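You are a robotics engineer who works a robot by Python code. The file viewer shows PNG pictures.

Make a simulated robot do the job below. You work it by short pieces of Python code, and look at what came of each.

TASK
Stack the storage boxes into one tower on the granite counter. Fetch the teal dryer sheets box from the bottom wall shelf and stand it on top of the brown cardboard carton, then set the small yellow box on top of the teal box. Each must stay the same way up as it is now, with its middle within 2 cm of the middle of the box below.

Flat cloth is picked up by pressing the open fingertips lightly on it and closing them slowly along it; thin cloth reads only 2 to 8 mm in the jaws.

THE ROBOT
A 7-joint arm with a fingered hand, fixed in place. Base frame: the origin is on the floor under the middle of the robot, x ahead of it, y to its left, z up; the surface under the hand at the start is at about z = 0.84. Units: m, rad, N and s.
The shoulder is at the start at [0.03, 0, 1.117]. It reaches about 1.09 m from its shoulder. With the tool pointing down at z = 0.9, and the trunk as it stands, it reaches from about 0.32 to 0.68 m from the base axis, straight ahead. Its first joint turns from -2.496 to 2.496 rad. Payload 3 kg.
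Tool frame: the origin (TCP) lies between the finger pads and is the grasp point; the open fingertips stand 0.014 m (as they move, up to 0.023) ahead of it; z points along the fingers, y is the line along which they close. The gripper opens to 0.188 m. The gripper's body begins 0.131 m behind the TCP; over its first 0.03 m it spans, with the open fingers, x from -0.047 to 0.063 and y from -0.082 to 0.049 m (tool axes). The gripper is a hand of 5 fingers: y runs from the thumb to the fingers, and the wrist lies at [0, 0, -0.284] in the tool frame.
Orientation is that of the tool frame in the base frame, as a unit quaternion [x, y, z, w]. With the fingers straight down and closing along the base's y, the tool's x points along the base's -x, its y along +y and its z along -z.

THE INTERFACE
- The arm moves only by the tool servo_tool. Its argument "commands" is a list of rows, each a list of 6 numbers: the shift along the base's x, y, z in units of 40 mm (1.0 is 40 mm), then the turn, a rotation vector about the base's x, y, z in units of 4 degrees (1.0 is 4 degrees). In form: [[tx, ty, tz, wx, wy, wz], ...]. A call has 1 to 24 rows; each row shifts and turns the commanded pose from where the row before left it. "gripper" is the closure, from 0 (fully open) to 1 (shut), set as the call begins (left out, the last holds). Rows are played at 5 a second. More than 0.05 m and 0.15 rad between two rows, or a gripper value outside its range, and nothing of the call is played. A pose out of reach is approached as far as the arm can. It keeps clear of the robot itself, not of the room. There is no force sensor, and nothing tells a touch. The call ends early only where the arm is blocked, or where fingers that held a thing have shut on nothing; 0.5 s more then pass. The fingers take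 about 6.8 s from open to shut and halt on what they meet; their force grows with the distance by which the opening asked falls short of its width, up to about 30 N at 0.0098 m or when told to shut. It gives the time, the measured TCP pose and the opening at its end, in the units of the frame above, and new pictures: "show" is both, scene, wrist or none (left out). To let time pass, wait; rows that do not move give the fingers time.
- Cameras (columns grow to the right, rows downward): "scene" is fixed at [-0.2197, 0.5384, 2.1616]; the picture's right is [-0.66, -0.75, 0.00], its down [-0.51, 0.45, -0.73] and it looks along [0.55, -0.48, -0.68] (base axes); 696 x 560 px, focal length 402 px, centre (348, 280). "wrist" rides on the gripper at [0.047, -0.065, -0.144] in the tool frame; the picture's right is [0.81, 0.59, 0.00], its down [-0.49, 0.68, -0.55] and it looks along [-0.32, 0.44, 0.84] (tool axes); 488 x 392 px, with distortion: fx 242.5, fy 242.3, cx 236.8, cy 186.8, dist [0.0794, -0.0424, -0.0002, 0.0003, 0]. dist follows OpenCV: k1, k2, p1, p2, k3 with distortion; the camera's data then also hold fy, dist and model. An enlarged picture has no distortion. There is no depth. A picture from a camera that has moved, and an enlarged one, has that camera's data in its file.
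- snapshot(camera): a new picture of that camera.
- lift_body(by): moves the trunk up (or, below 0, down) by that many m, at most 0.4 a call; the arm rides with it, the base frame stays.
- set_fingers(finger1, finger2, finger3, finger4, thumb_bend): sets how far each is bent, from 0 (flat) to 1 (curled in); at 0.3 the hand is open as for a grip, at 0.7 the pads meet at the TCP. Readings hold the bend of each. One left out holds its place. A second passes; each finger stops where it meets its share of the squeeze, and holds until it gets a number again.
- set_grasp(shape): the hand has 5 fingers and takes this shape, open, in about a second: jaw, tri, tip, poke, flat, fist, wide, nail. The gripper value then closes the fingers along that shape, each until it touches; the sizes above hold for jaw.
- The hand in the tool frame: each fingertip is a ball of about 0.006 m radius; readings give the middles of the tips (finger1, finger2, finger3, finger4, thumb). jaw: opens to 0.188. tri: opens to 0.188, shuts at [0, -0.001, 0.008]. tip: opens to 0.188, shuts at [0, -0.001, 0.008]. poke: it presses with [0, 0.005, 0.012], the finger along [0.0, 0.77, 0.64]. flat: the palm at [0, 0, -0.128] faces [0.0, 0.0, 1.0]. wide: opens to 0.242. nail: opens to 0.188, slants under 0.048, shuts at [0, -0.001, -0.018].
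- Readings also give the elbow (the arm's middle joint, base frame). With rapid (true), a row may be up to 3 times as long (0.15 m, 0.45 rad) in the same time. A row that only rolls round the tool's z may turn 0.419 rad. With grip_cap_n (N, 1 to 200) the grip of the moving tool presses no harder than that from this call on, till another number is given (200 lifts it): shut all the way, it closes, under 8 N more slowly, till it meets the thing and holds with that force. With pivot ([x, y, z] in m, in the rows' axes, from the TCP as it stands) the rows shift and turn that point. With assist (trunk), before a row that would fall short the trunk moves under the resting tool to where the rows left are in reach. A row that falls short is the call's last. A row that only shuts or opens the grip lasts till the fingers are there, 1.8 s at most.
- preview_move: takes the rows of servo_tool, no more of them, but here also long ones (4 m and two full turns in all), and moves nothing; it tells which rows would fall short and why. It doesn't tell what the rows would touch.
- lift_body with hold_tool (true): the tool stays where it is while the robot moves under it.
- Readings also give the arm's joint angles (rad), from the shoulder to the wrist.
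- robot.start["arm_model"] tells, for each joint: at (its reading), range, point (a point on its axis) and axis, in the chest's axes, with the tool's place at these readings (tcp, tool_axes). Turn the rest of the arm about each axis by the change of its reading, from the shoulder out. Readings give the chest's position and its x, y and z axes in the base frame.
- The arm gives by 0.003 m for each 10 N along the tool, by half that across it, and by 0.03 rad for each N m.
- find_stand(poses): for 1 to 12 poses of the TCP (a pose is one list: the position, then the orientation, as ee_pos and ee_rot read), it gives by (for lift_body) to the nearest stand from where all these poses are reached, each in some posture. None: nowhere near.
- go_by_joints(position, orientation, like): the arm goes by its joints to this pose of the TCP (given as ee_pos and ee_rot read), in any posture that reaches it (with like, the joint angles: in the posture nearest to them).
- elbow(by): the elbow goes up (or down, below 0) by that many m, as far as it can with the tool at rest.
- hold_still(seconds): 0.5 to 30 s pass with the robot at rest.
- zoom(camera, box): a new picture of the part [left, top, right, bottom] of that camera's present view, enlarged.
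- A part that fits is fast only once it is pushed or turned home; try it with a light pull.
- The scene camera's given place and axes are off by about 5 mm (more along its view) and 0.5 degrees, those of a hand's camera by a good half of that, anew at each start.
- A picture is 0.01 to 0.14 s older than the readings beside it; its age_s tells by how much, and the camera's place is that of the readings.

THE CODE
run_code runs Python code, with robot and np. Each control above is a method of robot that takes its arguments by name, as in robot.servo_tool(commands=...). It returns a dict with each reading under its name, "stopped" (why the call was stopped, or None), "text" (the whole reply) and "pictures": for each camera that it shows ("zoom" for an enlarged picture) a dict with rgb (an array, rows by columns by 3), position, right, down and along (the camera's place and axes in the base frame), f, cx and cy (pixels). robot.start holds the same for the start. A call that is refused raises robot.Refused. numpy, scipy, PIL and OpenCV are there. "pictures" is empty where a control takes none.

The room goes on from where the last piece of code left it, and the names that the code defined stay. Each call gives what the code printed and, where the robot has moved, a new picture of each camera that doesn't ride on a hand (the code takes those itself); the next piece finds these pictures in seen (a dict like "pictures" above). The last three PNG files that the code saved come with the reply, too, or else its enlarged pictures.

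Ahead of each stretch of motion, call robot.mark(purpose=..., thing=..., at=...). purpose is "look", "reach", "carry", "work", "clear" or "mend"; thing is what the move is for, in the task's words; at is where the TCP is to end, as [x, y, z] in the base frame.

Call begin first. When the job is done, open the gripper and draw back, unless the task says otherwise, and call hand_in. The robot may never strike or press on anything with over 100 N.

Request:
begin()

```text
The code runs in /workdir/runs/start0.
t: 0.0
ee_pos: [0.6012, -0.1388, 1.0397]
ee_rot: [0.001, 1.0, 0.0, 0.0]
gripper_width: 0.1878
shape: jaw
bend: [0.3, 0.3, 0.3, 0.3, 0.3]
fingertips: [[0.0951, -0.0311, 0.0077], [0.0589, 0.0814, 0.0082], [-0.0585, 0.0809, 0.0076], [-0.0953, -0.0311, 0.0076], [-0.0002, -0.0991, 0.0075]]
joint angles: [0.133, 0.351, 0.075, 0.162, -0.073, 0.478, -1.822]
elbow: [0.4148, -0.0909, 1.4287]
trunk travel left (down, up): [-0.225, 0.265]
chest position: [0.0007, 0.0015, 1.2008]
chest axes: [[1.0, 0.0, 0.0], [0.0, 1.0, 0.0], [0.0, 0.0, 1.0]]
at 0 s; pictures: scene
```

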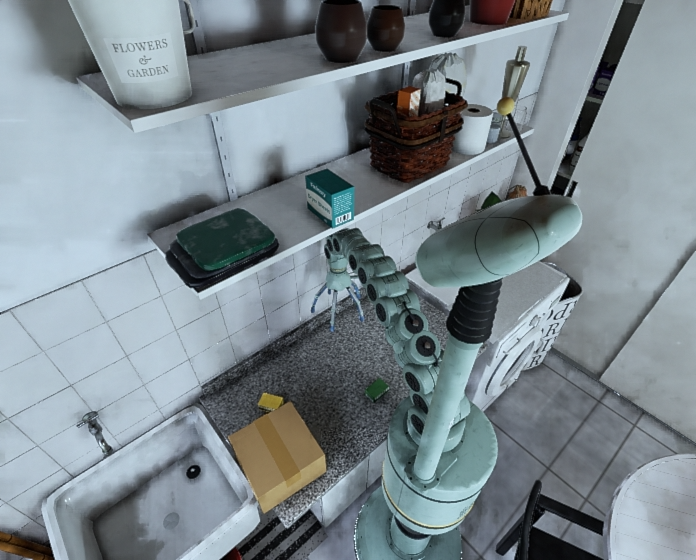

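```python
print(robot.start.keys())
print(robot.start['arm_model'])
print(robot.start['text'])
for k,v in robot.start['pictures'].items():
    print(k,{a:b for a,b in v.items() if a!='rgb'})
from PIL import Image
z1=robot.zoom(camera='scene',box=[285,150,385,250])
z2=robot.zoom(camera='scene',box=[215,380,355,520])
w=robot.snapshot(camera='wrist')
for n,r in (('z1',z1),('z2',z2),('w',w)):
    for k,v in r['pictures'].items():
        print(k,v['rgb'].shape,{a:b for a,b in v.items() if a!='rgb'})
        Image.fromarray(v['rgb']).save(n+'.png')
```

```text
dict_keys(['stopped', 'text', 't', 'ee_pos', 'ee_rot', 'gripper_width', 'shape', 'bend', 'fingertips', 'joint angles', 'elbow', 'trunk travel left (down, up)', 'chest position', 'chest axes', 'pictures', 'arm_model'])
{'at': [0.13299, 0.35133, 0.07435, 0.16232, -0.07418, 0.47805, -1.82212], 'range': [[-2.46091, 2.46091], [-0.41888, 0.64577], [-0.62832, 0.62832], [-0.29671, 0.64577], [-2.86234, 2.86234], [-0.68068, 0.68068], [-3.00197, 3.00197]], 'point': [[0.03, 0.0, -0.085], [0.0895, -0.008, 0.1032], [0.1932, -0.0264, 0.163], [0.4141, -0.0905, 0.2261], [0.4722, -0.1055, 0.2178], [0.6012, -0.1388, 0.1213], [0.6012, -0.1388, 0.0613]], 'axis': [[0.0, 0.0, -1.0], [0.3976, 2.9735, 0.0], [0.9795, -0.131, -1.7388], [1.0351, 3.8526, 0.2929], [0.9592, -0.2473, -0.1366], [0.749, 2.905, -0.0003], [-0.0002, -0.0001, -1.0]], 'slides': [False, False, False, False, False, False, False], 'tcp': [0.6011, -0.1388, -0.1626], 'tool_axes': [[-1.0, 0.001, 0.0002], [0.001, 1.0, -0.0001], [-0.0002, -0.0001, -1.0]]}
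t: 0.0
ee_pos: [0.6012, -0.1388, 1.0397]
ee_rot: [0.001, 1.0, 0.0, 0.0]
gripper_width: 0.1878
shape: jaw
bend: [0.3, 0.3, 0.3, 0.3, 0.3]
fingertips: [[0.0951, -0.0311, 0.0077], [0.0589, 0.0814, 0.0082], [-0.0585, 0.0809, 0.0076], [-0.0953, -0.0311, 0.0076], [-0.0002, -0.0991, 0.0075]]
joint angles: [0.133, 0.351, 0.075, 0.162, -0.073, 0.478, -1.822]
elbow: [0.4148, -0.0909, 1.4287]
trunk travel left (down, up): [-0.225, 0.265]
chest position: [0.0007, 0.0015, 1.2008]
chest axes: [[1.0, 0.0, 0.0], [0.0, 1.0, 0.0], [0.0, 0.0, 1.0]]
scene {'position': array([-0.2197,  0.5384,  2.1616]), 'right': array([-0.66  , -0.7512,  0.    ]), 'down': array([-0.5106,  0.4486, -0.7335]), 'along': array([ 0.551 , -0.4841, -0.6797]), 'f': 402.4, 'cx': 348.0, 'cy': 280.0, 'age_s': 0.106}
wrist {'position': array([ 0.5541, -0.2036,  1.1836]), 'right': array([-0.808 ,  0.5891, -0.0024]), 'down': array([0.4926, 0.678 , 0.5455]), 'along': array([ 0.323 ,  0.4396, -0.8381]), 'f': 242.5, 'cx': 236.8, 'cy': 186.8, 'fy': 242.3, 'dist': array([ 0.0794, -0.0424, -0.0002,  0.0003,  0.    ]), 'model': 'radial', 'age_s': 0.039}
zoom (560, 696, 3) {'position': array([-0.2197,  0.5384,  2.1616]), 'right': array([-0.66  , -0.7512,  0.    ]), 'down': array([-0.5106,  0.4486, -0.7335]), 'along': array([ 0.551 , -0.4841, -0.6797]), 'f': 2253.2, 'cx': 420.8, 'cy': 728.0, 'age_s': 0.106}
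zoom (560, 696, 3) {'position': array([-0.2197,  0.5384,  2.1616]), 'right': array([-0.66  , -0.7512,  0.    ]), 'down': array([-0.5106,  0.4486, -0.7335]), 'along': array([ 0.551 , -0.4841, -0.6797]), 'f': 1609.4, 'cx': 600.0, 'cy': -400.0, 'age_s': 0.106}
wrist (392, 488, 3) {'position': array([ 0.5541, -0.2036,  1.1836]), 'right': array([-0.808 ,  0.5891, -0.0024]), 'down': array([0.4926, 0.678 , 0.5455]), 'along': array([ 0.323 ,  0.4396, -0.8381]), 'f': 242.5, 'cx': 236.8, 'cy': 186.8, 'fy': 242.3, 'dist': array([ 0.0794, -0.0424, -0.0002,  0.0003,  0.    ]), 'model': 'radial', 'age_s': 0.039}
at 0 s; pictures: z1.png, z2.png, w.png
```

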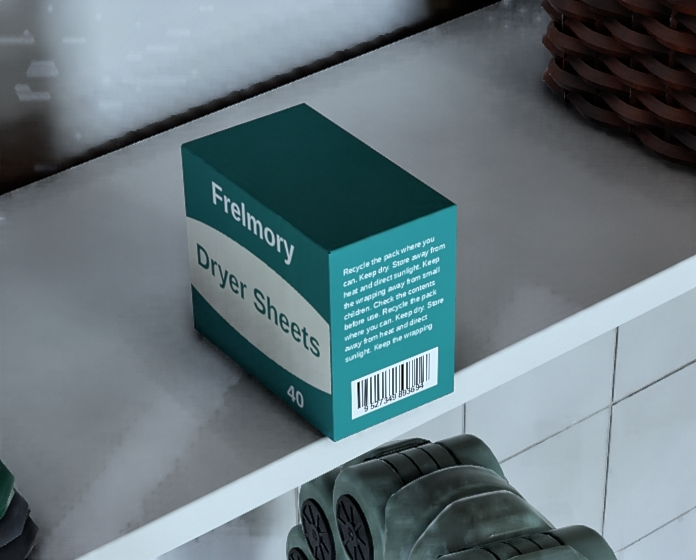

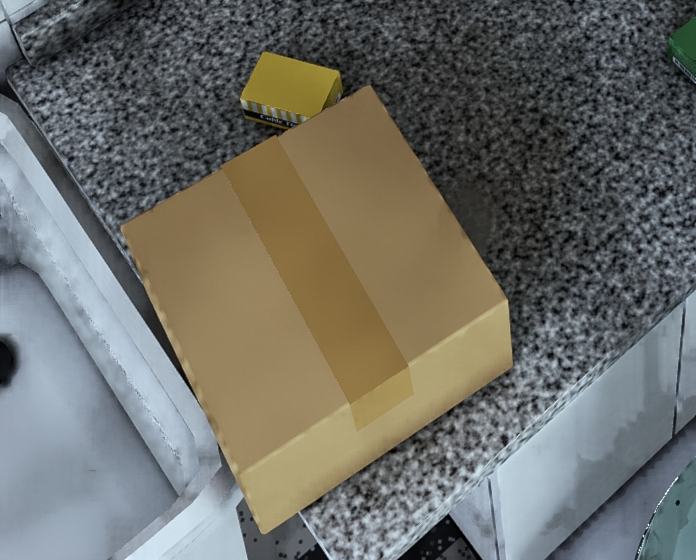

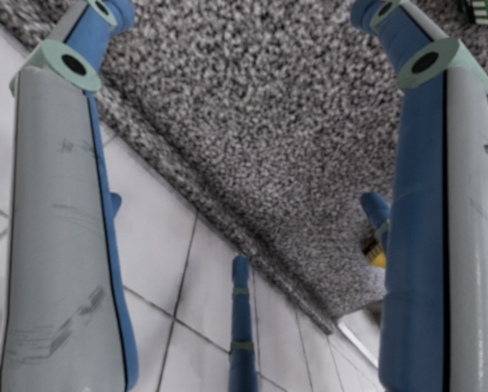

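```python
import cv2
from scipy.spatial.transform import Rotation as R
def ray(c,u,v):
    if 'dist' in c and c.get('dist') is not None:
        K=np.array([[c['f'],0,c['cx']],[0,c['fy'],c['cy']],[0,0,1]])
        x,y=cv2.undistortPoints(np.array([[[u,v]]],float),K,np.array(c['dist']))[0,0]
    else:
        x=(u-c['cx'])/c['f'];y=(v-c['cy'])/c['f']
    d=np.array(c['along'])+x*np.array(c['right'])+y*np.array(c['down'])
    return np.array(c['position']),d/np.linalg.norm(d)
def onp(c,u,v,val,ax=2):
    o,d=ray(c,u,v);return o+d*(val-o[ax])/d[ax]
def proj(c,p):
    q=np.array(p)-c['position'];z=q@c['along'];x=q@c['right']/z;y=q@c['down']/z
    if c.get('dist') is not None:
        k1,k2,p1,p2,k3=c['dist'];r=x*x+y*y;s=1+k1*r+k2*r*r+k3*r**3
        x,y=x*s+2*p1*x*y+p2*(r+2*x*x),y*s+p1*(r+2*y*y)+2*p2*x*y
    return np.array([c['cx']+c['f']*x,c['cy']+c.get('fy',c['f'])*y])
np.set_printoptions(precision=4,suppress=True)
Z1=z1['pictures']['zoom'];Z2=z2['pictures']['zoom'];W0=w['pictures']['wrist'];S0=robot.start['pictures']['scene']
def zm(cam,box,n):
    v=robot.zoom(camera=cam,box=box)['pictures']['zoom'];Image.fromarray(v['rgb']).save(n+'.png');return v
Z3=zm('scene',[130,170,350,350],'z3')
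Z4=zm('scene',[180,280,440,530],'z4')
Z5=zm('scene',[300,60,560,280],'z5')
for Z in (Z3,Z4,Z5):print(Z['f'],Z['cx'],Z['cy'])
```

```text
1251.8 684.0 342.2
901.3 433.1 0.0
1024.2 139.3 560.0
at 0 s; pictures: z3.png, z4.png, z5.png
```

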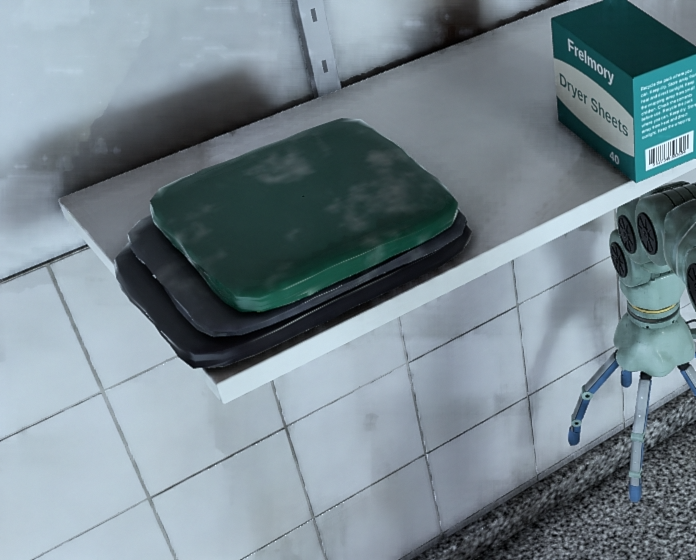

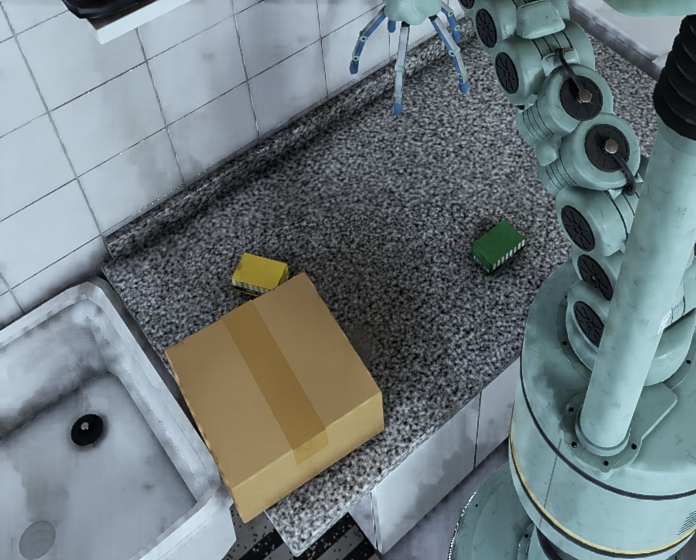

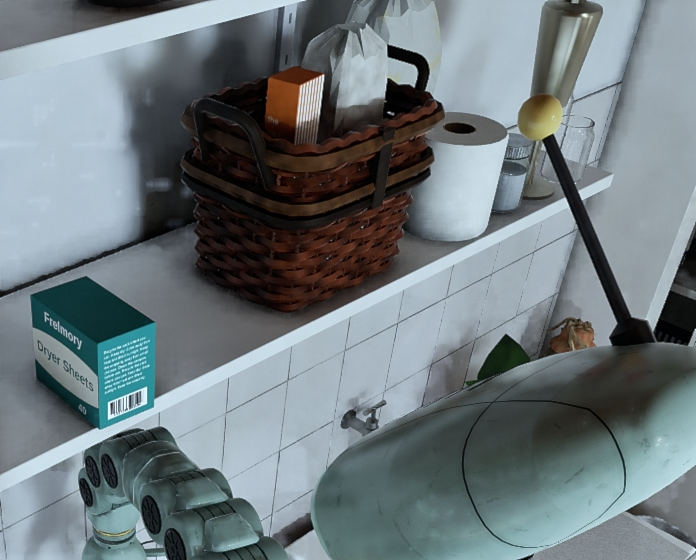

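```python
print('counter front',onp(Z4,296,555,.84),onp(Z4,520,352,.84),onp(Z2,328,556,.84),onp(Z2,690,292,.84))
print('counter left back',onp(Z4,103,268,.84),onp(Z2,8,70,.84),onp(Z2,26,62,.84), onp(Z2,300,511,.84))
print('upstand', onp(Z4,108,236,.88),onp(Z4,390,65,.88))
print('wrist upstand', onp(W0,337,320,.84),onp(W0,130,120,.84),onp(W0,100,85,.84),onp(W0,240,235,.84))
# carton
for z in (0.94,0.96,0.98,1.0):
    P=[onp(Z2,*p,z) for p in [(121,228),(370,85),(508,299),(238,474)]]
    print(z,P,np.mean(P,0))
print('carton bottom',onp(Z2,513,365,.84),onp(Z2,264,535,.84))
for z in (1.4,1.45,1.5,1.55):
    print(z,'shelf',onp(Z3,59,199,z),onp(Z3,217,386,z),onp(Z5,612,174,z),onp(Z3,550,8,z))
    print('   box bottom',[onp(Z1,*p,z) for p in [(195,329),(333,441),(453,392)]])
```

```text
counter front [0.1739 0.4291 0.84  ] [0.1742 0.0168 0.84  ] [0.206 0.431 0.84 ] [0.1715 0.0958 0.84  ]
counter left back [0.7237 0.4271 0.84  ] [0.7334 0.4249 0.84  ] [0.7301 0.4086 0.84  ] [0.245  0.4296 0.84  ]
upstand [0.7438 0.3977 0.88  ] [ 0.735 -0.189  0.88 ]
wrist upstand [0.7185 0.4493 0.84  ] [ 0.7423 -0.2033  0.84  ] [ 0.7374 -0.2558  0.84  ] [0.7471 0.0703 0.84  ]
0.94 [array([0.4736, 0.4303, 0.94  ]), array([0.4468, 0.2108, 0.94  ]), array([0.2294, 0.237 , 0.94  ]), array([0.2587, 0.4574, 0.94  ])] [0.3521 0.3339 0.94  ]
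0.96 [array([0.4623, 0.4321, 0.96  ]), array([0.4359, 0.2162, 0.96  ]), array([0.222 , 0.2419, 0.96  ]), array([0.2509, 0.4587, 0.96  ])] [0.3428 0.3372 0.96  ]
0.98 [array([0.4509, 0.4338, 0.98  ]), array([0.425 , 0.2215, 0.98  ]), array([0.2147, 0.2468, 0.98  ]), array([0.243, 0.46 , 0.98 ])] [0.3334 0.3406 0.98  ]
1.0 [array([0.4396, 0.4356, 1.    ]), array([0.4141, 0.2269, 1.    ]), array([0.2073, 0.2518, 1.    ]), array([0.2352, 0.4613, 1.    ])] [0.324  0.3439 1.    ]
carton bottom [0.2224 0.2425 0.84  ] [0.249  0.4587 0.84  ]
1.4 shelf [0.9805 0.3334 1.4   ] [0.6218 0.3352 1.4   ] [ 0.6091 -1.35    1.4   ] [ 0.9733 -0.2855  1.4   ]
   box bottom [array([ 0.7604, -0.1379,  1.4   ]), array([ 0.614 , -0.1267,  1.4   ]), array([ 0.6052, -0.2117,  1.4   ])]
1.45 shelf [0.9017 0.3469 1.45  ] [0.5665 0.3486 1.45  ] [ 0.5547 -1.226   1.45  ] [ 0.895  -0.2314  1.45  ]
   box bottom [array([ 0.6961, -0.0935,  1.45  ]), array([ 0.5592, -0.083 ,  1.45  ]), array([ 0.551 , -0.1625,  1.45  ])]
1.5 shelf [0.8229 0.3603 1.5   ] [0.5113 0.3619 1.5   ] [ 0.5002 -1.102   1.5   ] [ 0.8167 -0.1773  1.5   ]
   box bottom [array([ 0.6317, -0.0491,  1.5   ]), array([ 0.5045, -0.0394,  1.5   ]), array([ 0.4969, -0.1132,  1.5   ])]
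1.55 shelf [0.7441 0.3738 1.55  ] [0.4561 0.3753 1.55  ] [ 0.4458 -0.978   1.55  ] [ 0.7383 -0.1232  1.55  ]
   box bottom [array([ 0.5674, -0.0047,  1.55  ]), array([0.4498, 0.0043, 1.55  ]), array([ 0.4427, -0.064 ,  1.55  ])]
at 0 s; pictures: none, as the robot has not moved
```

```python
from scipy.optimize import least_squares
AM=robot.start['arm_model'];LIM=np.array(AM['range'])
def rot(ax,a):
    c,s=np.cos(a),np.sin(a)
    return {'x':np.array([[1,0,0],[0,c,-s],[0,s,c]]),'y':np.array([[c,0,s],[0,1,0],[-s,0,c]]),'z':np.array([[c,-s,0],[s,c,0],[0,0,1]])}[ax]
TOFF=np.eye(3)
def fk(q,cz=1.2008):
    p=np.array([0.03,0,cz-0.085]);M=rot('z',-q[0]);pts=[p.copy()]
    p=p+M[:,2]*0.0865
    for ax,a,n in (('y',q[1],3),('x',q[2],2),('y',q[3],4),('z',q[4],1),('y',q[5],3)):
        for i in range(n):
            pts.append(p.copy());M=M@rot(ax,a);p=p+M[:,2]*0.06
    pts.append(p.copy());M=M@rot('z',q[6]);p=p+M[:,2]*0.224
    return p,M@TOFF,np.array(pts)
q0=np.array(AM['at']);p,M,pts=fk(q0);print(p,M,pts-[0,0,1.2008])
print(R.from_matrix(M.T@R.from_quat(robot.start['ee_rot']).as_matrix()).as_rotvec())
Z6=zm('scene',[60,0,300,190],'z6')
Z7=zm('scene',[245,380,305,430],'z7')
Z8=zm('wrist',[330,190,430,290],'z8')
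```

```text
[ 0.5994 -0.1385  1.0378] [[-0.001  -1.     -0.0003]
 [-1.      0.001  -0.0002]
 [ 0.0002  0.0003 -1.    ]] [[ 0.03    0.     -0.085 ]
 [ 0.03    0.      0.0015]
 [ 0.0505 -0.0027  0.0578]
 [ 0.0889 -0.0079  0.1036]
 [ 0.1406 -0.0148  0.1333]
 [ 0.1916 -0.0261  0.1628]
 [ 0.2415 -0.0418  0.1922]
 [ 0.2956 -0.0578  0.2127]
 [ 0.3523 -0.0739  0.2238]
 [ 0.4102 -0.0896  0.2253]
 [ 0.4677 -0.1044  0.2171]
 [ 0.5253 -0.1193  0.2089]
 [ 0.5728 -0.1315  0.1743]
 [ 0.5995 -0.1384  0.121 ]
 [ 0.5995 -0.1384  0.061 ]]
[ 0.0001 -0.0003  1.5718]
at 0 s; pictures: z6.png, z7.png, z8.png
```

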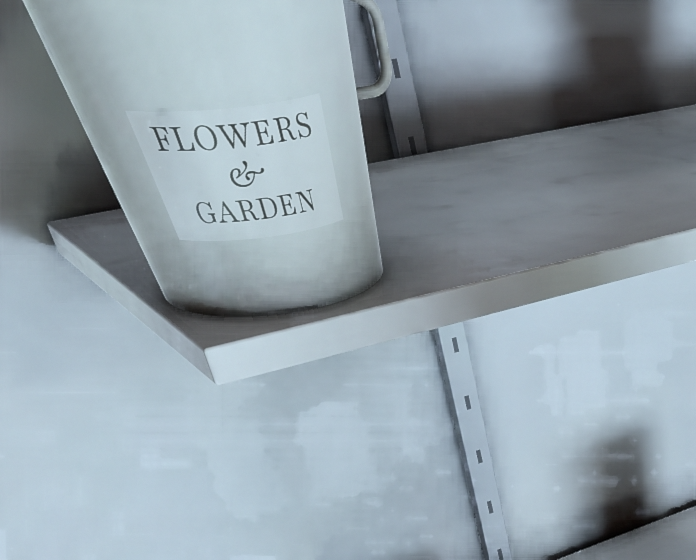

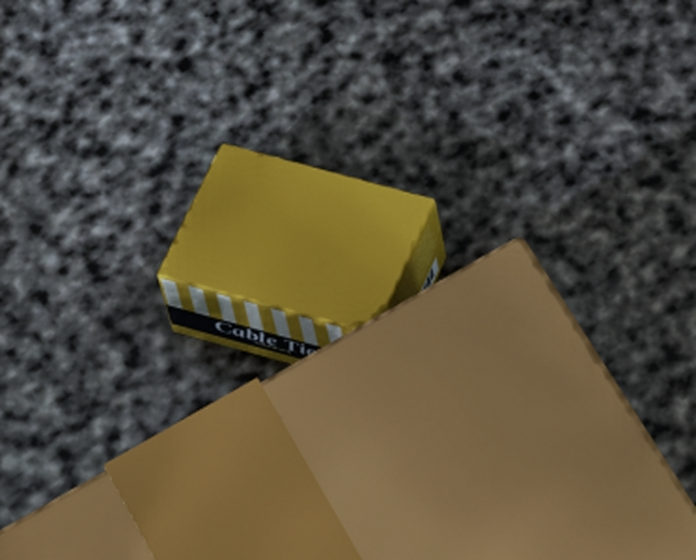

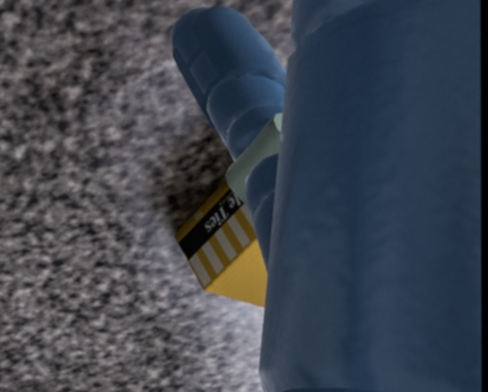

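```python
TOFF=rot('z',np.pi/2)
def corner(b,s):
    x,y,z0,yaw,a,bb,h=b
    return np.array([x,y,z0])+rot('z',yaw)@np.array([s[0]*a/2,s[1]*bb/2,s[2]*h])
def fitbox(obs,b0,fix={}):
    free=[i for i in range(7) if i not in fix]
    def mk(v):
        b=np.array(b0,float);b[free]=v
        for i in fix:b[i]=fix[i]
        return b
    f=lambda v:np.concatenate([(proj(c,corner(mk(v),s))-uv)/c['f']*402 for c,s,uv in obs])
    r=least_squares(f,np.array(b0,float)[free]);return mk(r.x),r.fun
tealobs=[(Z1,(1,1,1),(181,145)),(Z1,(1,-1,1),(304,103)),(Z1,(-1,-1,1),(456,205)),(Z1,(-1,1,1),(330,252)),(Z1,(1,1,0),(195,329)),(Z1,(-1,1,0),(333,441)),(Z1,(-1,-1,0),(453,392))]
for z in (1.53,1.54,1.55):print('teal',*fitbox(tealobs,[.5,-.03,z,0,.12,.07,.11],{2:z}))
cobs=[(Z2,(1,1,1),(121,228)),(Z2,(1,-1,1),(370,85)),(Z2,(-1,-1,1),(508,299)),(Z2,(-1,1,1),(238,474)),(Z2,(-1,-1,0),(513,365)),(Z2,(-1,1,0),(264,535))]
print('carton',*fitbox(cobs,[.34,.33,.84,0,.2,.2,.12],{2:.84}))
yobs=[(Z7,(1,1,1),(158,275)),(Z7,(1,-1,1),(222,144)),(Z7,(-1,-1,1),(435,198)),(Z7,(1,1,0),(172,331)),(Z7,(-1,-1,0),(446,256))]
yb,res=fitbox(yobs,[.53,.24,.84,.6,.07,.05,.04],{2:.84});print('yellow',yb,res)
for s in [(1,-1,0),(1,-1,1),(-1,-1,0),(-1,-1,1),(1,1,1)]:print(s,proj(Z8,corner(yb,s)))
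for x in (0.456,0.467):print('upper shelf',onp(Z6,204,349,x,0),onp(Z6,217,385,x,0))
print(onp(Z6,48,222,0.75,0), onp(Z3,224,403,0.46,0), onp(Z3,217,386,0.46,0))
# fingertips check
Rt=R.from_quat(robot.start['ee_rot']).as_matrix()
for t in robot.start['fingertips']:print(proj(Z3,np.array(robot.start['ee_pos'])+Rt@t),proj(Z4,np.array(robot.start['ee_pos'])+Rt@t))
Z9=zm('scene',[300,265,375,340],'z9')
for t in robot.start['fingertips']:print(proj(Z9,np.array(robot.start['ee_pos'])+Rt@t))
```

```text
teal [ 0.5291 -0.0536  1.53   -0.0796  0.123   0.0713  0.103 ] [ 0.017  -0.0034 -0.0355 -0.0759 -0.1175 -0.1036 -0.2613  0.1848  0.1253
 -0.0569  0.2739  0.1857  0.0283 -0.1498]
teal [ 0.5172 -0.0443  1.54   -0.0796  0.121   0.0702  0.1014] [ 0.017  -0.0034 -0.0355 -0.0759 -0.1175 -0.1036 -0.2613  0.1848  0.1253
 -0.0569  0.2739  0.1857  0.0283 -0.1498]
teal [ 0.5053 -0.0349  1.55   -0.0796  0.1191  0.069   0.0997] [ 0.017  -0.0034 -0.0355 -0.0759 -0.1175 -0.1036 -0.2613  0.1848  0.1253
 -0.0569  0.2739  0.1857  0.0283 -0.1498]
carton [ 0.3419  0.3374  0.84   -0.1243  0.2139  0.2178  0.122 ] [-0.0527 -0.0706  0.2058 -0.0213 -0.2638 -0.1801  0.1799  0.2394 -0.0126
  0.0753 -0.0532 -0.0612]
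yellow [0.5302 0.2464 0.84   0.576  0.0739 0.0486 0.0343] [-0.0836  0.0057 -0.0305 -0.045  -0.0326  0.0785  0.1221  0.012   0.0262
 -0.0525]
(1, -1, 0) [178.7435 238.1685]
(1, -1, 1) [209.0184 292.847 ]
(-1, -1, 0) [275.54   135.8853]
(-1, -1, 1) [315.0344 188.4932]
(1, 1, 1) [291.7112 316.6967]
upper shelf [0.456  0.3828 1.9252] [0.456  0.3829 1.9061]
upper shelf [0.467  0.3803 1.9213] [0.467  0.3804 1.9019]
[0.75   0.3806 1.9229] [0.46   0.3737 1.5291] [0.46   0.3743 1.5464]
[727.8782 458.5083] [464.6924  83.7423]
[636.9015 488.4911] [399.1889 105.3301]
[576.3868 433.0389] [355.6181  65.4043]
[627.8739 375.4261] [392.689   23.9229]
[716.4459 390.0623] [456.4611  34.461 ]
[531.7069 391.1381]
[313.3643 463.0964]
[168.13   330.0118]
[291.6983 191.7422]
[504.2695 226.8687]
at 0 s; pictures: z9.png
```

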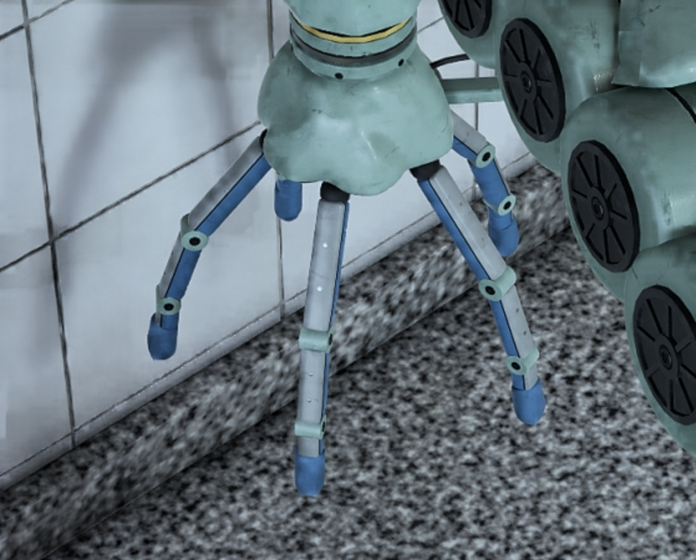

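```python
R0=np.array([[-1,0,0],[0,1,0],[0,0,-1.]])
def ori(tilt,yaw,roll=0):  # tilt below horizontal deg
    return rot('z',yaw)@rot('y',-np.radians(90-tilt))@R0@rot('z',roll)
def quat(M):return R.from_matrix(M).as_quat().tolist()
def ik(p,M,cz,qi,wreg=0.01):
    def f(q):
        pp,MM,_=fk(q,cz);return np.r_[pp-p,0.3*R.from_matrix(MM@M.T).as_rotvec(),wreg*0.1*(q-qi)*np.array([1,3,2,4,1,3,1])]
    r=least_squares(f,np.clip(qi,LIM[:,0]+1e-4,LIM[:,1]-1e-4),bounds=(LIM[:,0],LIM[:,1]));return r.x,np.linalg.norm(r.fun[:6])
for tilt in (20,30,40,45,50,60):
    print('tilt',tilt)
    for cz in (1.2,1.35,1.46):
        q,e=ik(np.array([.5,-.04,1.61]),ori(tilt,-.08),cz,q0);print('  shelf',cz,q,round(e,4))
        q,e=ik(np.array([.39,-.03,1.66]),ori(tilt,-.08),cz,q0);print('  pre  ',cz,q,round(e,4))
    for cz in (0.98,1.1,1.2):
        q,e=ik(np.array([.34,.337,1.03]),ori(tilt,.8),cz,q0*[-6,1,1,1,1,1,1]);print('  cart ',cz,q,round(e,4))
    print(robot.find_stand(poses=[[.5,-.04,1.61]+quat(ori(tilt,-.08)),[.39,-.03,1.66]+quat(ori(tilt,-.08))])['text'])
    print(robot.find_stand(poses=[[.34,.337,1.03]+quat(ori(tilt,.8))])['text'])
```

```text
tilt 20
  shelf 1.2 [ 0.1041 -0.12   -0.0025  0.3683  0.0358  0.269  -1.6001] 0.0
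  pre   1.2 [ 0.1315 -0.1786 -0.0006  0.3255  0.0539  0.3849 -1.6095] 0.0
  shelf 1.35 [ 0.0953 -0.1749  0.0005  0.563   0.0711  0.0643 -1.6465] 0.0
  pre   1.35 [ 0.1204 -0.2799 -0.0026  0.5461  0.0785  0.1923 -1.6486] 0.0
  shelf 1.46 [ 0.097  -0.1547  0.0048  0.6458 -0.0558 -0.0523 -1.5285] 0.0171
  pre   1.46 [ 0.1094 -0.3003  0.0004  0.6458  0.0952  0.0949 -1.6737] 0.0182
  cart  0.98 [-0.9102 -0.098  -0.0111  0.6458  0.4757 -0.0685 -1.9655] 0.0734
  cart  1.1 [-1.0204  0.0372 -0.0383  0.6458  0.4528 -0.1698 -1.7626] 0.1191
  cart  1.2 [-0.2206  0.5847  0.3899  0.6458 -1.5321 -0.5679 -2.6765] 0.1002
by: 0.0
by: None
tilt 30
  shelf 1.2 [ 0.0914 -0.0589  0.0007  0.2609  0.0095  0.4093 -1.5807] 0.0
  pre   1.2 [ 0.112  -0.1046 -0.0004  0.2082  0.0283  0.5252 -1.5862] 0.0
  shelf 1.35 [ 0.0993 -0.1388 -0.0042  0.485   0.0436  0.1904 -1.6122] 0.0
  pre   1.35 [ 0.1244 -0.23   -0.0054  0.468   0.0613  0.3044 -1.6268] 0.0
  shelf 1.46 [ 0.0931 -0.1455  0.002   0.6058  0.0742  0.0361 -1.6534] 0.0
  pre   1.46 [ 0.099  -0.275  -0.0019  0.6076  0.0427  0.1632 -1.6172] 0.0
  cart  0.98 [-0.8816 -0.1057 -0.0116  0.6458  0.5671 -0.0329 -2.0748] 0.0344
  cart  1.1 [-0.898   0.0117 -0.0111  0.6458  0.247  -0.1099 -1.7209] 0.0818
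  cart  1.2 [-0.9802  0.1558 -0.0425  0.6458  0.2613 -0.2437 -1.5549] 0.1004
by: 0.1
by: None
tilt 40
  shelf 1.2 [ 0.0647  0.0315  0.0057  0.1118 -0.0184  0.5757 -1.5732] 0.0
  pre   1.2 [ 0.0805 -0.0101  0.0011  0.0604 -0.0012  0.6807 -1.5733] 0.006
  shelf 1.35 [ 0.0948 -0.0899 -0.0017  0.4     0.0175  0.3129 -1.5887] 0.0
  pre   1.35 [ 0.1177 -0.1719 -0.005   0.3854  0.0404  0.4145 -1.6045] 0.0
  shelf 1.46 [ 0.0946 -0.1114 -0.0048  0.5312  0.042   0.1596 -1.6126] 0.0
  pre   1.46 [ 0.1025 -0.2254 -0.0072  0.5358  0.0435  0.2675 -1.6127] 0.0
  cart  0.98 [-0.8684 -0.1064 -0.0338  0.6369  0.1224  0.0143 -1.6136] 0.0
  cart  1.1 [-0.8678 -0.0004 -0.0054  0.6458  0.2224 -0.0697 -1.7318] 0.0433
  cart  1.2 [-0.878   0.1202 -0.0105  0.6458  0.1135 -0.174  -1.5909] 0.0652
by: 0.1
by: None
tilt 45
  shelf 1.2 [ 0.0895  0.0978  0.0005  0.0027  0.007   0.6807 -1.5751] 0.0039
  pre   1.2 [ 0.081  -0.0122  0.001   0.0708 -0.0009  0.6807 -1.5733] 0.0262
  shelf 1.35 [ 0.0897 -0.0611  0.0003  0.3541  0.007   0.3744 -1.581 ] 0.0
  pre   1.35 [ 0.1121 -0.1399 -0.0043  0.3415  0.0311  0.4701 -1.5954] 0.0
  shelf 1.46 [ 0.0937 -0.0896 -0.0036  0.4922  0.0261  0.2189 -1.5976] 0.0
  pre   1.46 [ 0.103  -0.1982 -0.0072  0.4994  0.0373  0.3179 -1.606 ] 0.0
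  cart  0.98 [-0.8535 -0.0919 -0.0338  0.601   0.0932  0.0766 -1.5908] 0.0
  cart  1.1 [-0.8595 -0.0045 -0.0049  0.6458  0.2267 -0.0523 -1.7438] 0.0238
  cart  1.2 [-0.8639  0.1098 -0.0066  0.6458  0.0952 -0.1484 -1.5953] 0.0467
by: 0.2
by: -0.2
tilt 50
  shelf 1.2 [ 0.0912  0.0934 -0.      0.0151  0.0085  0.6807 -1.575 ] 0.0239
  pre   1.2 [ 0.0813 -0.0138  0.0009  0.0809 -0.0007  0.6807 -1.5733] 0.0464
  shelf 1.35 [ 0.083  -0.0291  0.0026  0.3049 -0.0025  0.437  -1.5755] 0.0
  pre   1.35 [ 0.1053 -0.1058 -0.0033  0.2952  0.0223  0.5267 -1.5875] 0.0
  shelf 1.46 [ 0.0908 -0.0651 -0.0012  0.4519  0.0123  0.2771 -1.5862] 0.0
  pre   1.46 [ 0.102  -0.1696 -0.0065  0.4624  0.0302  0.3676 -1.5988] 0.0
  cart  0.98 [-0.8415 -0.0739 -0.0295  0.5644  0.0649  0.1363 -1.5715] 0.0
  cart  1.1 [-0.8541 -0.0076 -0.0099  0.6458  0.1807 -0.0356 -1.6965] 0.0043
  cart  1.2 [-0.8548  0.1017 -0.0042  0.6458  0.0851 -0.1259 -1.5987] 0.0279
by: 0.2
by: -0.2
tilt 60
  shelf 1.2 [ 0.0895  0.0865 -0.0001  0.038   0.0062  0.6807 -1.5753] 0.0641
  pre   1.2 [ 0.0819 -0.0159  0.0007  0.1003 -0.0004  0.6807 -1.5733] 0.0867
  shelf 1.35 [ 0.0639  0.0468  0.0085  0.1908 -0.0217  0.5714 -1.5705] 0.0
  pre   1.35 [ 0.0867 -0.0289  0.      0.1904  0.0036  0.6476 -1.5753] 0.0
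  shelf 1.46 [ 0.0805 -0.009   0.0045  0.3666 -0.0084  0.3928 -1.5724] 0.0
  pre   1.46 [ 0.0961 -0.1088 -0.0041  0.3866  0.0163  0.466  -1.5859] 0.0
  cart  0.98 [-0.8312 -0.0291 -0.0156  0.4886  0.0185  0.2504 -1.5442] 0.0
  cart  1.1 [-0.8385  0.0148 -0.0238  0.5823  0.0861  0.082  -1.5953] 0.0
  cart  1.2 [-0.8434  0.0951 -0.      0.6275  0.1225 -0.0594 -1.6537] 0.0
by: 0.2
by: 0.0
at 0 s; pictures: scene
```

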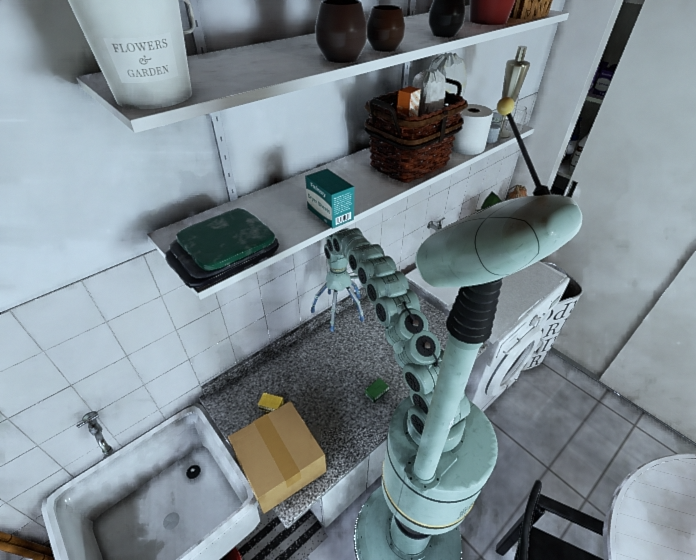

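```python
from scipy.spatial.transform import Slerp
from scipy.interpolate import CubicSpline,PchipInterpolator
OBS={'sh1':([0.445,-1.1,1.52],[0.76,0.385,1.555]),'sh2':([0.445,-1.1,1.895],[0.76,0.39,1.93]),'trays':([0.44,0.15,1.55],[0.7,0.40,1.62]),'carton':([0.22,0.215,0.84],[0.465,0.46,0.965])}
def dbox(p,b):
    lo,hi=np.array(b[0]),np.array(b[1]);return np.linalg.norm(np.maximum(0,np.maximum(lo-p,p-hi)),axis=-1)
def path(P,Ms,step=0.036,astep=6,ease=True):
    P=np.array(P,float);Rs=R.from_matrix(np.array(Ms))
    d=np.maximum(np.linalg.norm(np.diff(P,axis=0),axis=1)/step,np.degrees((Rs[1:]*Rs[:-1].inv()).magnitude())/astep)+1e-6
    s=np.r_[0,np.cumsum(d)];n=int(np.ceil(s[-1]))+(2 if ease else 0)
    w=np.ones(n)
    if ease and n>=4:w[0]=w[-1]=.35;w[1]=w[-2]=.75
    t=np.minimum(np.cumsum(w)/w.sum()*s[-1],s[-1])
    f=PchipInterpolator(s,P) if len(P)>2 else (lambda t:P[0]+np.outer(t/s[-1],P[1]-P[0]))
    return f(t),Slerp(s,Rs)(t)
def rows(p0,M0,ps,Rs):
    out=[];p=np.array(p0);r=R.from_matrix(M0)
    for pp,rr in zip(ps,Rs):
        out.append(np.r_[(pp-p)/0.04,np.degrees((rr*r.inv()).as_rotvec())/4].tolist());p,r=pp,rr
    return out
JAWT=np.array(robot.start['fingertips'])
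def check(ps,Rs,cz,q,tips=JAWT,pr=True):
    for p,r in zip(ps,Rs):
        M=r.as_matrix();q,e=ik(p,M,cz,q);_,_,pts=fk(q,cz)
        hp=p+np.vstack([tips,[[0.047,-0.065,-0.144],[.07,-.085,-.15],[-.047,0,-.14],[.06,0,-.14]]])@M.T
        cl={k:(round(float(dbox(pts,b).min()-0.05),3),round(float(dbox(hp,b).min()-.008),3)) for k,b in OBS.items()}
        if pr:print(p.round(3),q.round(2),round(e,3),cl)
    return q
def pose(r):return np.array(r['ee_pos']),R.from_quat(r['ee_rot']).as_matrix()
p0,M0=pose(robot.start)
ps,Rs=path([p0,[0.46,-0.105,1.04],[0.35,-0.075,1.10],[0.30,-0.05,1.26]],[M0,ori(90,-.03),ori(88,-.06),ori(82,-.08)])
qa=check(ps,Rs,1.2008,q0)
rw=rows(p0,M0,ps,Rs);print(robot.preview_move(commands=rw))
```

```text
[ 0.589 -0.136  1.04 ] [ 0.13  0.33  0.08  0.19 -0.09  0.46 -1.81] 0.0 {'sh1': (0.045, 0.322), 'sh2': (0.411, 0.697), 'trays': (0.218, 0.46), 'carton': (0.274, 0.277)}
[ 0.564 -0.13   1.04 ] [ 0.13  0.3   0.09  0.24 -0.11  0.42 -1.79] 0.0 {'sh1': (0.034, 0.322), 'sh2': (0.396, 0.697), 'trays': (0.213, 0.456), 'carton': (0.274, 0.267)}
[ 0.53  -0.122  1.04 ] [ 0.14  0.26  0.09  0.3  -0.14  0.38 -1.76] 0.0 {'sh1': (0.029, 0.322), 'sh2': (0.381, 0.697), 'trays': (0.212, 0.451), 'carton': (0.274, 0.256)}
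[ 0.498 -0.115  1.04 ] [ 0.15  0.22  0.09  0.36 -0.16  0.35 -1.73] 0.0 {'sh1': (0.035, 0.323), 'sh2': (0.372, 0.697), 'trays': (0.215, 0.446), 'carton': (0.274, 0.248)}
[ 0.467 -0.107  1.04 ] [ 0.16  0.19  0.09  0.4  -0.18  0.32 -1.7 ] 0.0 {'sh1': (0.046, 0.326), 'sh2': (0.367, 0.699), 'trays': (0.217, 0.443), 'carton': (0.274, 0.24)}
[ 0.435 -0.099  1.044] [ 0.18  0.15  0.08  0.45 -0.19  0.29 -1.67] 0.0 {'sh1': (0.055, 0.328), 'sh2': (0.363, 0.699), 'trays': (0.218, 0.435), 'carton': (0.274, 0.233)}
[ 0.402 -0.09   1.058] [ 0.2   0.11  0.08  0.49 -0.19  0.28 -1.65] 0.0 {'sh1': (0.07, 0.314), 'sh2': (0.36, 0.689), 'trays': (0.221, 0.419), 'carton': (0.274, 0.229)}
[ 0.372 -0.082  1.077] [ 0.21  0.07  0.07  0.52 -0.19  0.28 -1.63] 0.0 {'sh1': (0.09, 0.295), 'sh2': (0.361, 0.669), 'trays': (0.221, 0.399), 'carton': (0.274, 0.228)}
[ 0.351 -0.075  1.099] [ 0.21  0.03  0.07  0.54 -0.18  0.29 -1.62] 0.0 {'sh1': (0.097, 0.276), 'sh2': (0.366, 0.649), 'trays': (0.224, 0.379), 'carton': (0.274, 0.232)}
[ 0.336 -0.069  1.122] [ 0.21 -0.    0.07  0.55 -0.17  0.31 -1.62] 0.0 {'sh1': (0.107, 0.257), 'sh2': (0.372, 0.627), 'trays': (0.223, 0.36), 'carton': (0.274, 0.239)}
[ 0.322 -0.064  1.149] [ 0.2  -0.04  0.07  0.55 -0.15  0.33 -1.61] 0.0 {'sh1': (0.118, 0.235), 'sh2': (0.368, 0.601), 'trays': (0.223, 0.338), 'carton': (0.274, 0.251)}
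[ 0.311 -0.059  1.181] [ 0.19 -0.07  0.07  0.54 -0.14  0.37 -1.61] 0.0 {'sh1': (0.121, 0.211), 'sh2': (0.359, 0.571), 'trays': (0.223, 0.315), 'carton': (0.274, 0.268)}
[ 0.303 -0.054  1.217] [ 0.17 -0.09  0.06  0.52 -0.12  0.41 -1.61] 0.0 {'sh1': (0.126, 0.186), 'sh2': (0.349, 0.537), 'trays': (0.218, 0.291), 'carton': (0.274, 0.292)}
[ 0.3   -0.051  1.246] [ 0.15 -0.1   0.06  0.49 -0.11  0.45 -1.6 ] 0.0 {'sh1': (0.132, 0.166), 'sh2': (0.333, 0.509), 'trays': (0.217, 0.273), 'carton': (0.274, 0.313)}
[ 0.3  -0.05  1.26] [ 0.15 -0.1   0.06  0.48 -0.1   0.47 -1.6 ] 0.0 {'sh1': (0.13, 0.157), 'sh2': (0.325, 0.496), 'trays': (0.216, 0.265), 'carton': (0.274, 0.323)}
{'stopped': None, 'text': 'every row is in reach\nfingertips at the last pose, as now bent (base frame): [[0.205, -0.074, 1.238], [0.249, 0.035, 1.243], [0.366, 0.026, 1.26], [0.392, -0.089, 1.265], [0.293, -0.15, 1.251]]', 'every row is in reach': '', 'fingertips at the last pose, as now bent (base frame)': [[0.205, -0.074, 1.238], [0.249, 0.035, 1.243], [0.366, 0.026, 1.26], [0.392, -0.089, 1.265], [0.293, -0.15, 1.251]], 'pictures': {}}
at 0 s; pictures: scene
```

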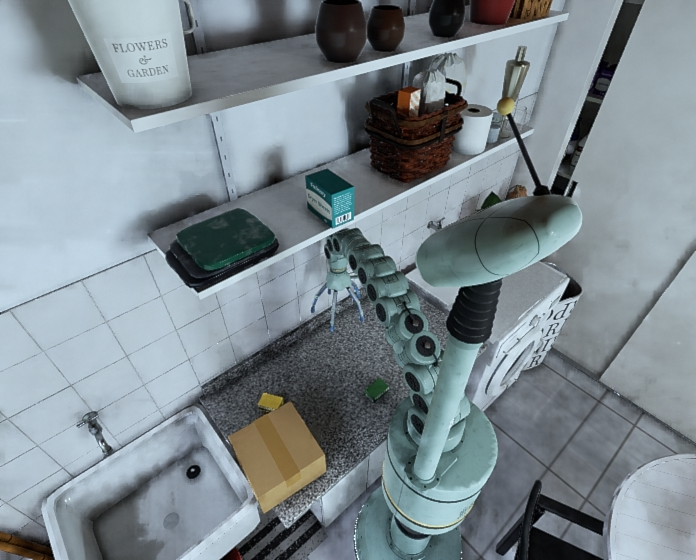

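```python
print('head',onp(S0,500,240,0,1),'pole',onp(S0,425,470,0,1),onp(S0,465,345,0,1))
ps,Rs=path([p0,[0.50,-0.115,1.022],[0.385,-0.08,1.07],[0.335,-0.05,1.22],[0.315,-0.02,1.42]],[M0,ori(90,-.02),ori(87,-.04),ori(76,-.06),ori(60,-.08)])
qa=check(ps,Rs,1.2008,q0)
rw=rows(p0,M0,ps,Rs);print(len(rw),robot.preview_move(commands=rw)['text'])
for dz in (.05,.1,.15,.2,.24):check([ps[-1]+[0,0,dz]],[Rs[-1]],1.2008+dz,qa)
ps2,Rs2=path([ps[-1]+[0,0,.22],[.5,-.035,1.615]],[ori(60,-.08),ori(56,-.08)]);check(ps2,Rs2,1.42,qa)
```

```text
head [0.0139 0.     1.7595] pole [0.0179 0.     0.8338] [0.0167 0.     1.4795]
[ 0.589 -0.136  1.035] [ 0.13  0.34  0.08  0.19 -0.09  0.46 -1.81] 0.0 {'sh1': (0.046, 0.327), 'sh2': (0.414, 0.702), 'trays': (0.219, 0.464), 'carton': (0.274, 0.276)}
[ 0.564 -0.131  1.028] [ 0.13  0.3   0.09  0.25 -0.12  0.41 -1.79] 0.0 {'sh1': (0.043, 0.334), 'sh2': (0.402, 0.709), 'trays': (0.216, 0.466), 'carton': (0.274, 0.264)}
[ 0.53  -0.123  1.023] [ 0.14  0.26  0.09  0.31 -0.15  0.37 -1.76] 0.0 {'sh1': (0.039, 0.339), 'sh2': (0.39, 0.714), 'trays': (0.215, 0.465), 'carton': (0.274, 0.252)}
[ 0.498 -0.114  1.022] [ 0.15  0.23  0.09  0.37 -0.17  0.33 -1.72] 0.0 {'sh1': (0.043, 0.341), 'sh2': (0.381, 0.715), 'trays': (0.217, 0.461), 'carton': (0.274, 0.244)}
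[ 0.463 -0.105  1.028] [ 0.17  0.19  0.09  0.42 -0.19  0.29 -1.69] 0.0 {'sh1': (0.055, 0.34), 'sh2': (0.371, 0.713), 'trays': (0.22, 0.452), 'carton': (0.274, 0.235)}
[ 0.428 -0.095  1.041] [ 0.19  0.14  0.08  0.47 -0.19  0.27 -1.66] 0.0 {'sh1': (0.065, 0.33), 'sh2': (0.364, 0.705), 'trays': (0.221, 0.435), 'carton': (0.274, 0.228)}
[ 0.398 -0.085  1.058] [ 0.2   0.1   0.07  0.51 -0.19  0.26 -1.64] 0.0 {'sh1': (0.079, 0.312), 'sh2': (0.361, 0.687), 'trays': (0.221, 0.415), 'carton': (0.274, 0.224)}
[ 0.379 -0.077  1.077] [ 0.2   0.06  0.07  0.53 -0.19  0.26 -1.63] 0.0 {'sh1': (0.096, 0.293), 'sh2': (0.363, 0.668), 'trays': (0.22, 0.394), 'carton': (0.274, 0.223)}
[ 0.365 -0.07   1.104] [ 0.2   0.02  0.07  0.55 -0.18  0.26 -1.62] 0.0 {'sh1': (0.103, 0.268), 'sh2': (0.37, 0.64), 'trays': (0.224, 0.369), 'carton': (0.274, 0.229)}
[ 0.353 -0.064  1.138] [ 0.19 -0.02  0.07  0.55 -0.16  0.28 -1.62] 0.0 {'sh1': (0.116, 0.238), 'sh2': (0.375, 0.607), 'trays': (0.221, 0.34), 'carton': (0.274, 0.241)}
[ 0.344 -0.057  1.175] [ 0.18 -0.06  0.07  0.55 -0.15  0.32 -1.61] 0.0 {'sh1': (0.119, 0.207), 'sh2': (0.366, 0.572), 'trays': (0.221, 0.311), 'carton': (0.274, 0.26)}
[ 0.336 -0.052  1.211] [ 0.17 -0.09  0.07  0.54 -0.13  0.35 -1.6 ] 0.0 {'sh1': (0.127, 0.18), 'sh2': (0.361, 0.537), 'trays': (0.218, 0.285), 'carton': (0.274, 0.281)}
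[ 0.331 -0.046  1.245] [ 0.14 -0.12  0.06  0.52 -0.11  0.38 -1.59] 0.0 {'sh1': (0.136, 0.159), 'sh2': (0.351, 0.506), 'trays': (0.219, 0.264), 'carton': (0.274, 0.302)}
[ 0.326 -0.04   1.278] [ 0.12 -0.14  0.06  0.51 -0.1   0.41 -1.58] 0.0 {'sh1': (0.143, 0.144), 'sh2': (0.343, 0.476), 'trays': (0.219, 0.246), 'carton': (0.274, 0.325)}
[ 0.322 -0.035  1.312] [ 0.1  -0.16  0.04  0.48 -0.08  0.43 -1.56] 0.0 {'sh1': (0.155, 0.136), 'sh2': (0.337, 0.446), 'trays': (0.22, 0.233), 'carton': (0.274, 0.35)}
[ 0.318 -0.03   1.347] [ 0.07 -0.17  0.03  0.46 -0.07  0.46 -1.55] 0.0 {'sh1': (0.168, 0.136), 'sh2': (0.328, 0.417), 'trays': (0.225, 0.213), 'carton': (0.274, 0.377)}
[ 0.316 -0.025  1.381] [ 0.05 -0.17  0.02  0.43 -0.05  0.49 -1.54] 0.0 {'sh1': (0.182, 0.103), 'sh2': (0.316, 0.389), 'trays': (0.231, 0.181), 'carton': (0.274, 0.405)}
[ 0.315 -0.022  1.408] [ 0.04 -0.17  0.01  0.41 -0.04  0.51 -1.53] 0.0 {'sh1': (0.193, 0.078), 'sh2': (0.309, 0.368), 'trays': (0.235, 0.158), 'carton': (0.274, 0.426)}
[ 0.315 -0.02   1.42 ] [ 0.03 -0.17  0.01  0.4  -0.03  0.52 -1.53] 0.0 {'sh1': (0.199, 0.067), 'sh2': (0.305, 0.359), 'trays': (0.236, 0.148), 'carton': (0.274, 0.437)}
19 every row is in reach
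fingertips at the last pose, as now bent (base frame): [[0.235, -0.045, 1.365], [0.275, 0.065, 1.383], [0.376, 0.056, 1.442], [0.399, -0.058, 1.46], [0.311, -0.12, 1.412]]
[ 0.315 -0.02   1.47 ] [ 0.03 -0.17  0.01  0.4  -0.03  0.52 -1.53] 0.0 {'sh1': (0.215, 0.039), 'sh2': (0.275, 0.314), 'trays': (0.24, 0.119), 'carton': (0.3, 0.484)}
[ 0.315 -0.02   1.52 ] [ 0.03 -0.17  0.01  0.4  -0.03  0.52 -1.53] 0.0 {'sh1': (0.239, 0.039), 'sh2': (0.251, 0.272), 'trays': (0.251, 0.106), 'carton': (0.331, 0.532)}
[ 0.315 -0.02   1.57 ] [ 0.03 -0.17  0.01  0.4  -0.03  0.52 -1.53] 0.0 {'sh1': (0.269, 0.065), 'sh2': (0.225, 0.232), 'trays': (0.27, 0.106), 'carton': (0.366, 0.58)}
[ 0.315 -0.02   1.62 ] [ 0.03 -0.17  0.01  0.4  -0.03  0.52 -1.53] 0.0 {'sh1': (0.304, 0.104), 'sh2': (0.205, 0.198), 'trays': (0.296, 0.108), 'carton': (0.403, 0.628)}
[ 0.315 -0.02   1.66 ] [ 0.03 -0.17  0.01  0.4  -0.03  0.52 -1.53] 0.0 {'sh1': (0.334, 0.137), 'sh2': (0.195, 0.175), 'trays': (0.32, 0.122), 'carton': (0.435, 0.667)}
[ 0.325 -0.021  1.639] [ 0.03 -0.16  0.01  0.39 -0.04  0.51 -1.53] 0.0 {'sh1': (0.311, 0.114), 'sh2': (0.19, 0.179), 'trays': (0.3, 0.108), 'carton': (0.418, 0.647)}
[ 0.348 -0.023  1.636] [ 0.03 -0.15  0.01  0.39 -0.04  0.49 -1.53] 0.0 {'sh1': (0.295, 0.102), 'sh2': (0.172, 0.164), 'trays': (0.286, 0.101), 'carton': (0.418, 0.644)}
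[ 0.378 -0.025  1.632] [ 0.04 -0.12  0.01  0.39 -0.04  0.47 -1.53] 0.0 {'sh1': (0.275, 0.092), 'sh2': (0.147, 0.148), 'trays': (0.267, 0.097), 'carton': (0.418, 0.64)}
[ 0.408 -0.028  1.628] [ 0.04 -0.1   0.01  0.38 -0.04  0.45 -1.53] 0.0 {'sh1': (0.255, 0.07), 'sh2': (0.124, 0.135), 'trays': (0.25, 0.098), 'carton': (0.418, 0.636)}
[ 0.437 -0.03   1.623] [ 0.04 -0.08  0.01  0.37 -0.05  0.44 -1.53] 0.0 {'sh1': (0.237, 0.047), 'sh2': (0.103, 0.127), 'trays': (0.235, 0.096), 'carton': (0.418, 0.632)}
[ 0.467 -0.032  1.619] [ 0.04 -0.05  0.01  0.36 -0.05  0.42 -1.54] 0.0 {'sh1': (0.221, 0.022), 'sh2': (0.084, 0.126), 'trays': (0.221, 0.09), 'carton': (0.418, 0.628)}
[ 0.49  -0.034  1.616] [ 0.04 -0.03  0.01  0.35 -0.05  0.42 -1.54] 0.0 {'sh1': (0.21, 0.014), 'sh2': (0.071, 0.128), 'trays': (0.213, 0.091), 'carton': (0.418, 0.626)}
[ 0.5   -0.035  1.615] [ 0.04 -0.02  0.01  0.34 -0.05  0.41 -1.54] 0.0 {'sh1': (0.205, 0.012), 'sh2': (0.063, 0.13), 'trays': (0.21, 0.092), 'carton': (0.418, 0.624)}
at 0 s; pictures: scene
```

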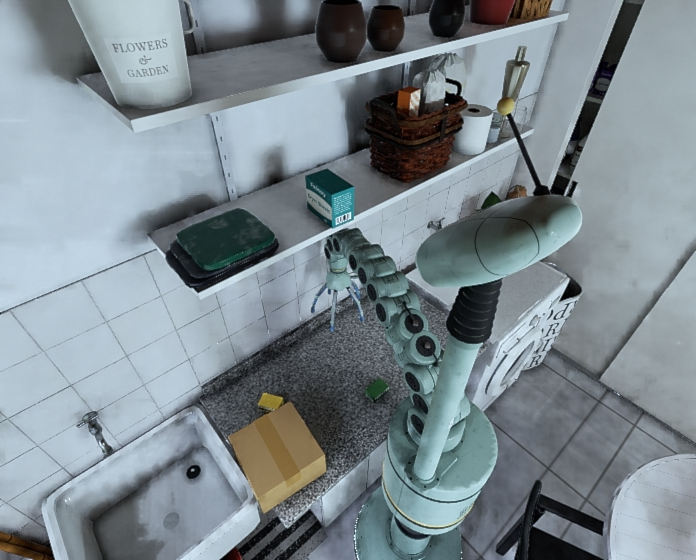

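```python
robot.mark(purpose='reach',thing='teal dryer sheets box',at=[0.50,-0.035,1.615])
r=robot.servo_tool(commands=rw,show='both');print(r['text'])
LOG=[robot.start,r]
W1=r['pictures']['wrist'];Image.fromarray(W1['rgb']).resize((976,784),Image.LANCZOS).save('w.png')
def zoomat(cam,c,p,half,n):
    u,v=proj(c,p);H,Wd=c['rgb'].shape[:2]
    return zm(cam,[int(max(0,u-half)),int(max(0,v-half)),int(min(Wd,u+half)),int(min(H,v+half))],n)
ZA=zoomat('scene',S0,r['ee_pos'],50,'za')
pp,MM=pose(r)
for t in r['fingertips']:print(proj(ZA,pp+MM@t),2*proj(W1,pp+MM@t))
```

```text
t: 4.4
ee_pos: [0.3154, -0.0194, 1.418]
ee_rot: [0.04, 0.966, -0.011, 0.257]
gripper_width: 0.1878
shape: jaw
bend: [0.3, 0.3, 0.3, 0.3, 0.3]
fingertips: [[0.0951, -0.0311, 0.0077], [0.0589, 0.0814, 0.0082], [-0.0585, 0.0809, 0.0076], [-0.0953, -0.0311, 0.0076], [-0.0002, -0.0991, 0.0075]]
joint angles: [0.075, -0.171, -0.01, 0.4, 0.014, 0.513, -1.566]
elbow: [-0.0404, 0.0071, 1.642]
joints allow a turn about the tool's z of: [0.524, -2.269]
trunk travel left (down, up): [-0.225, 0.265]
chest position: [0.0007, 0.0016, 1.2007]
chest axes: [[1.0, 0.0, 0.0], [0.0, 1.0, -0.0001], [0.0, 0.0001, 1.0]]
[502.5055 427.9661] [697.7177  45.064 ]
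[275.8257 469.5795] [717.4009 400.6997]
[145.8543 253.417 ] [469.1835 520.2667]
[293.6206  97.3538] [218.0862 399.204 ]
[501.5208 203.797 ] [237.8249  48.0196]
at 4 s; pictures: scene, w.png, za.png
```

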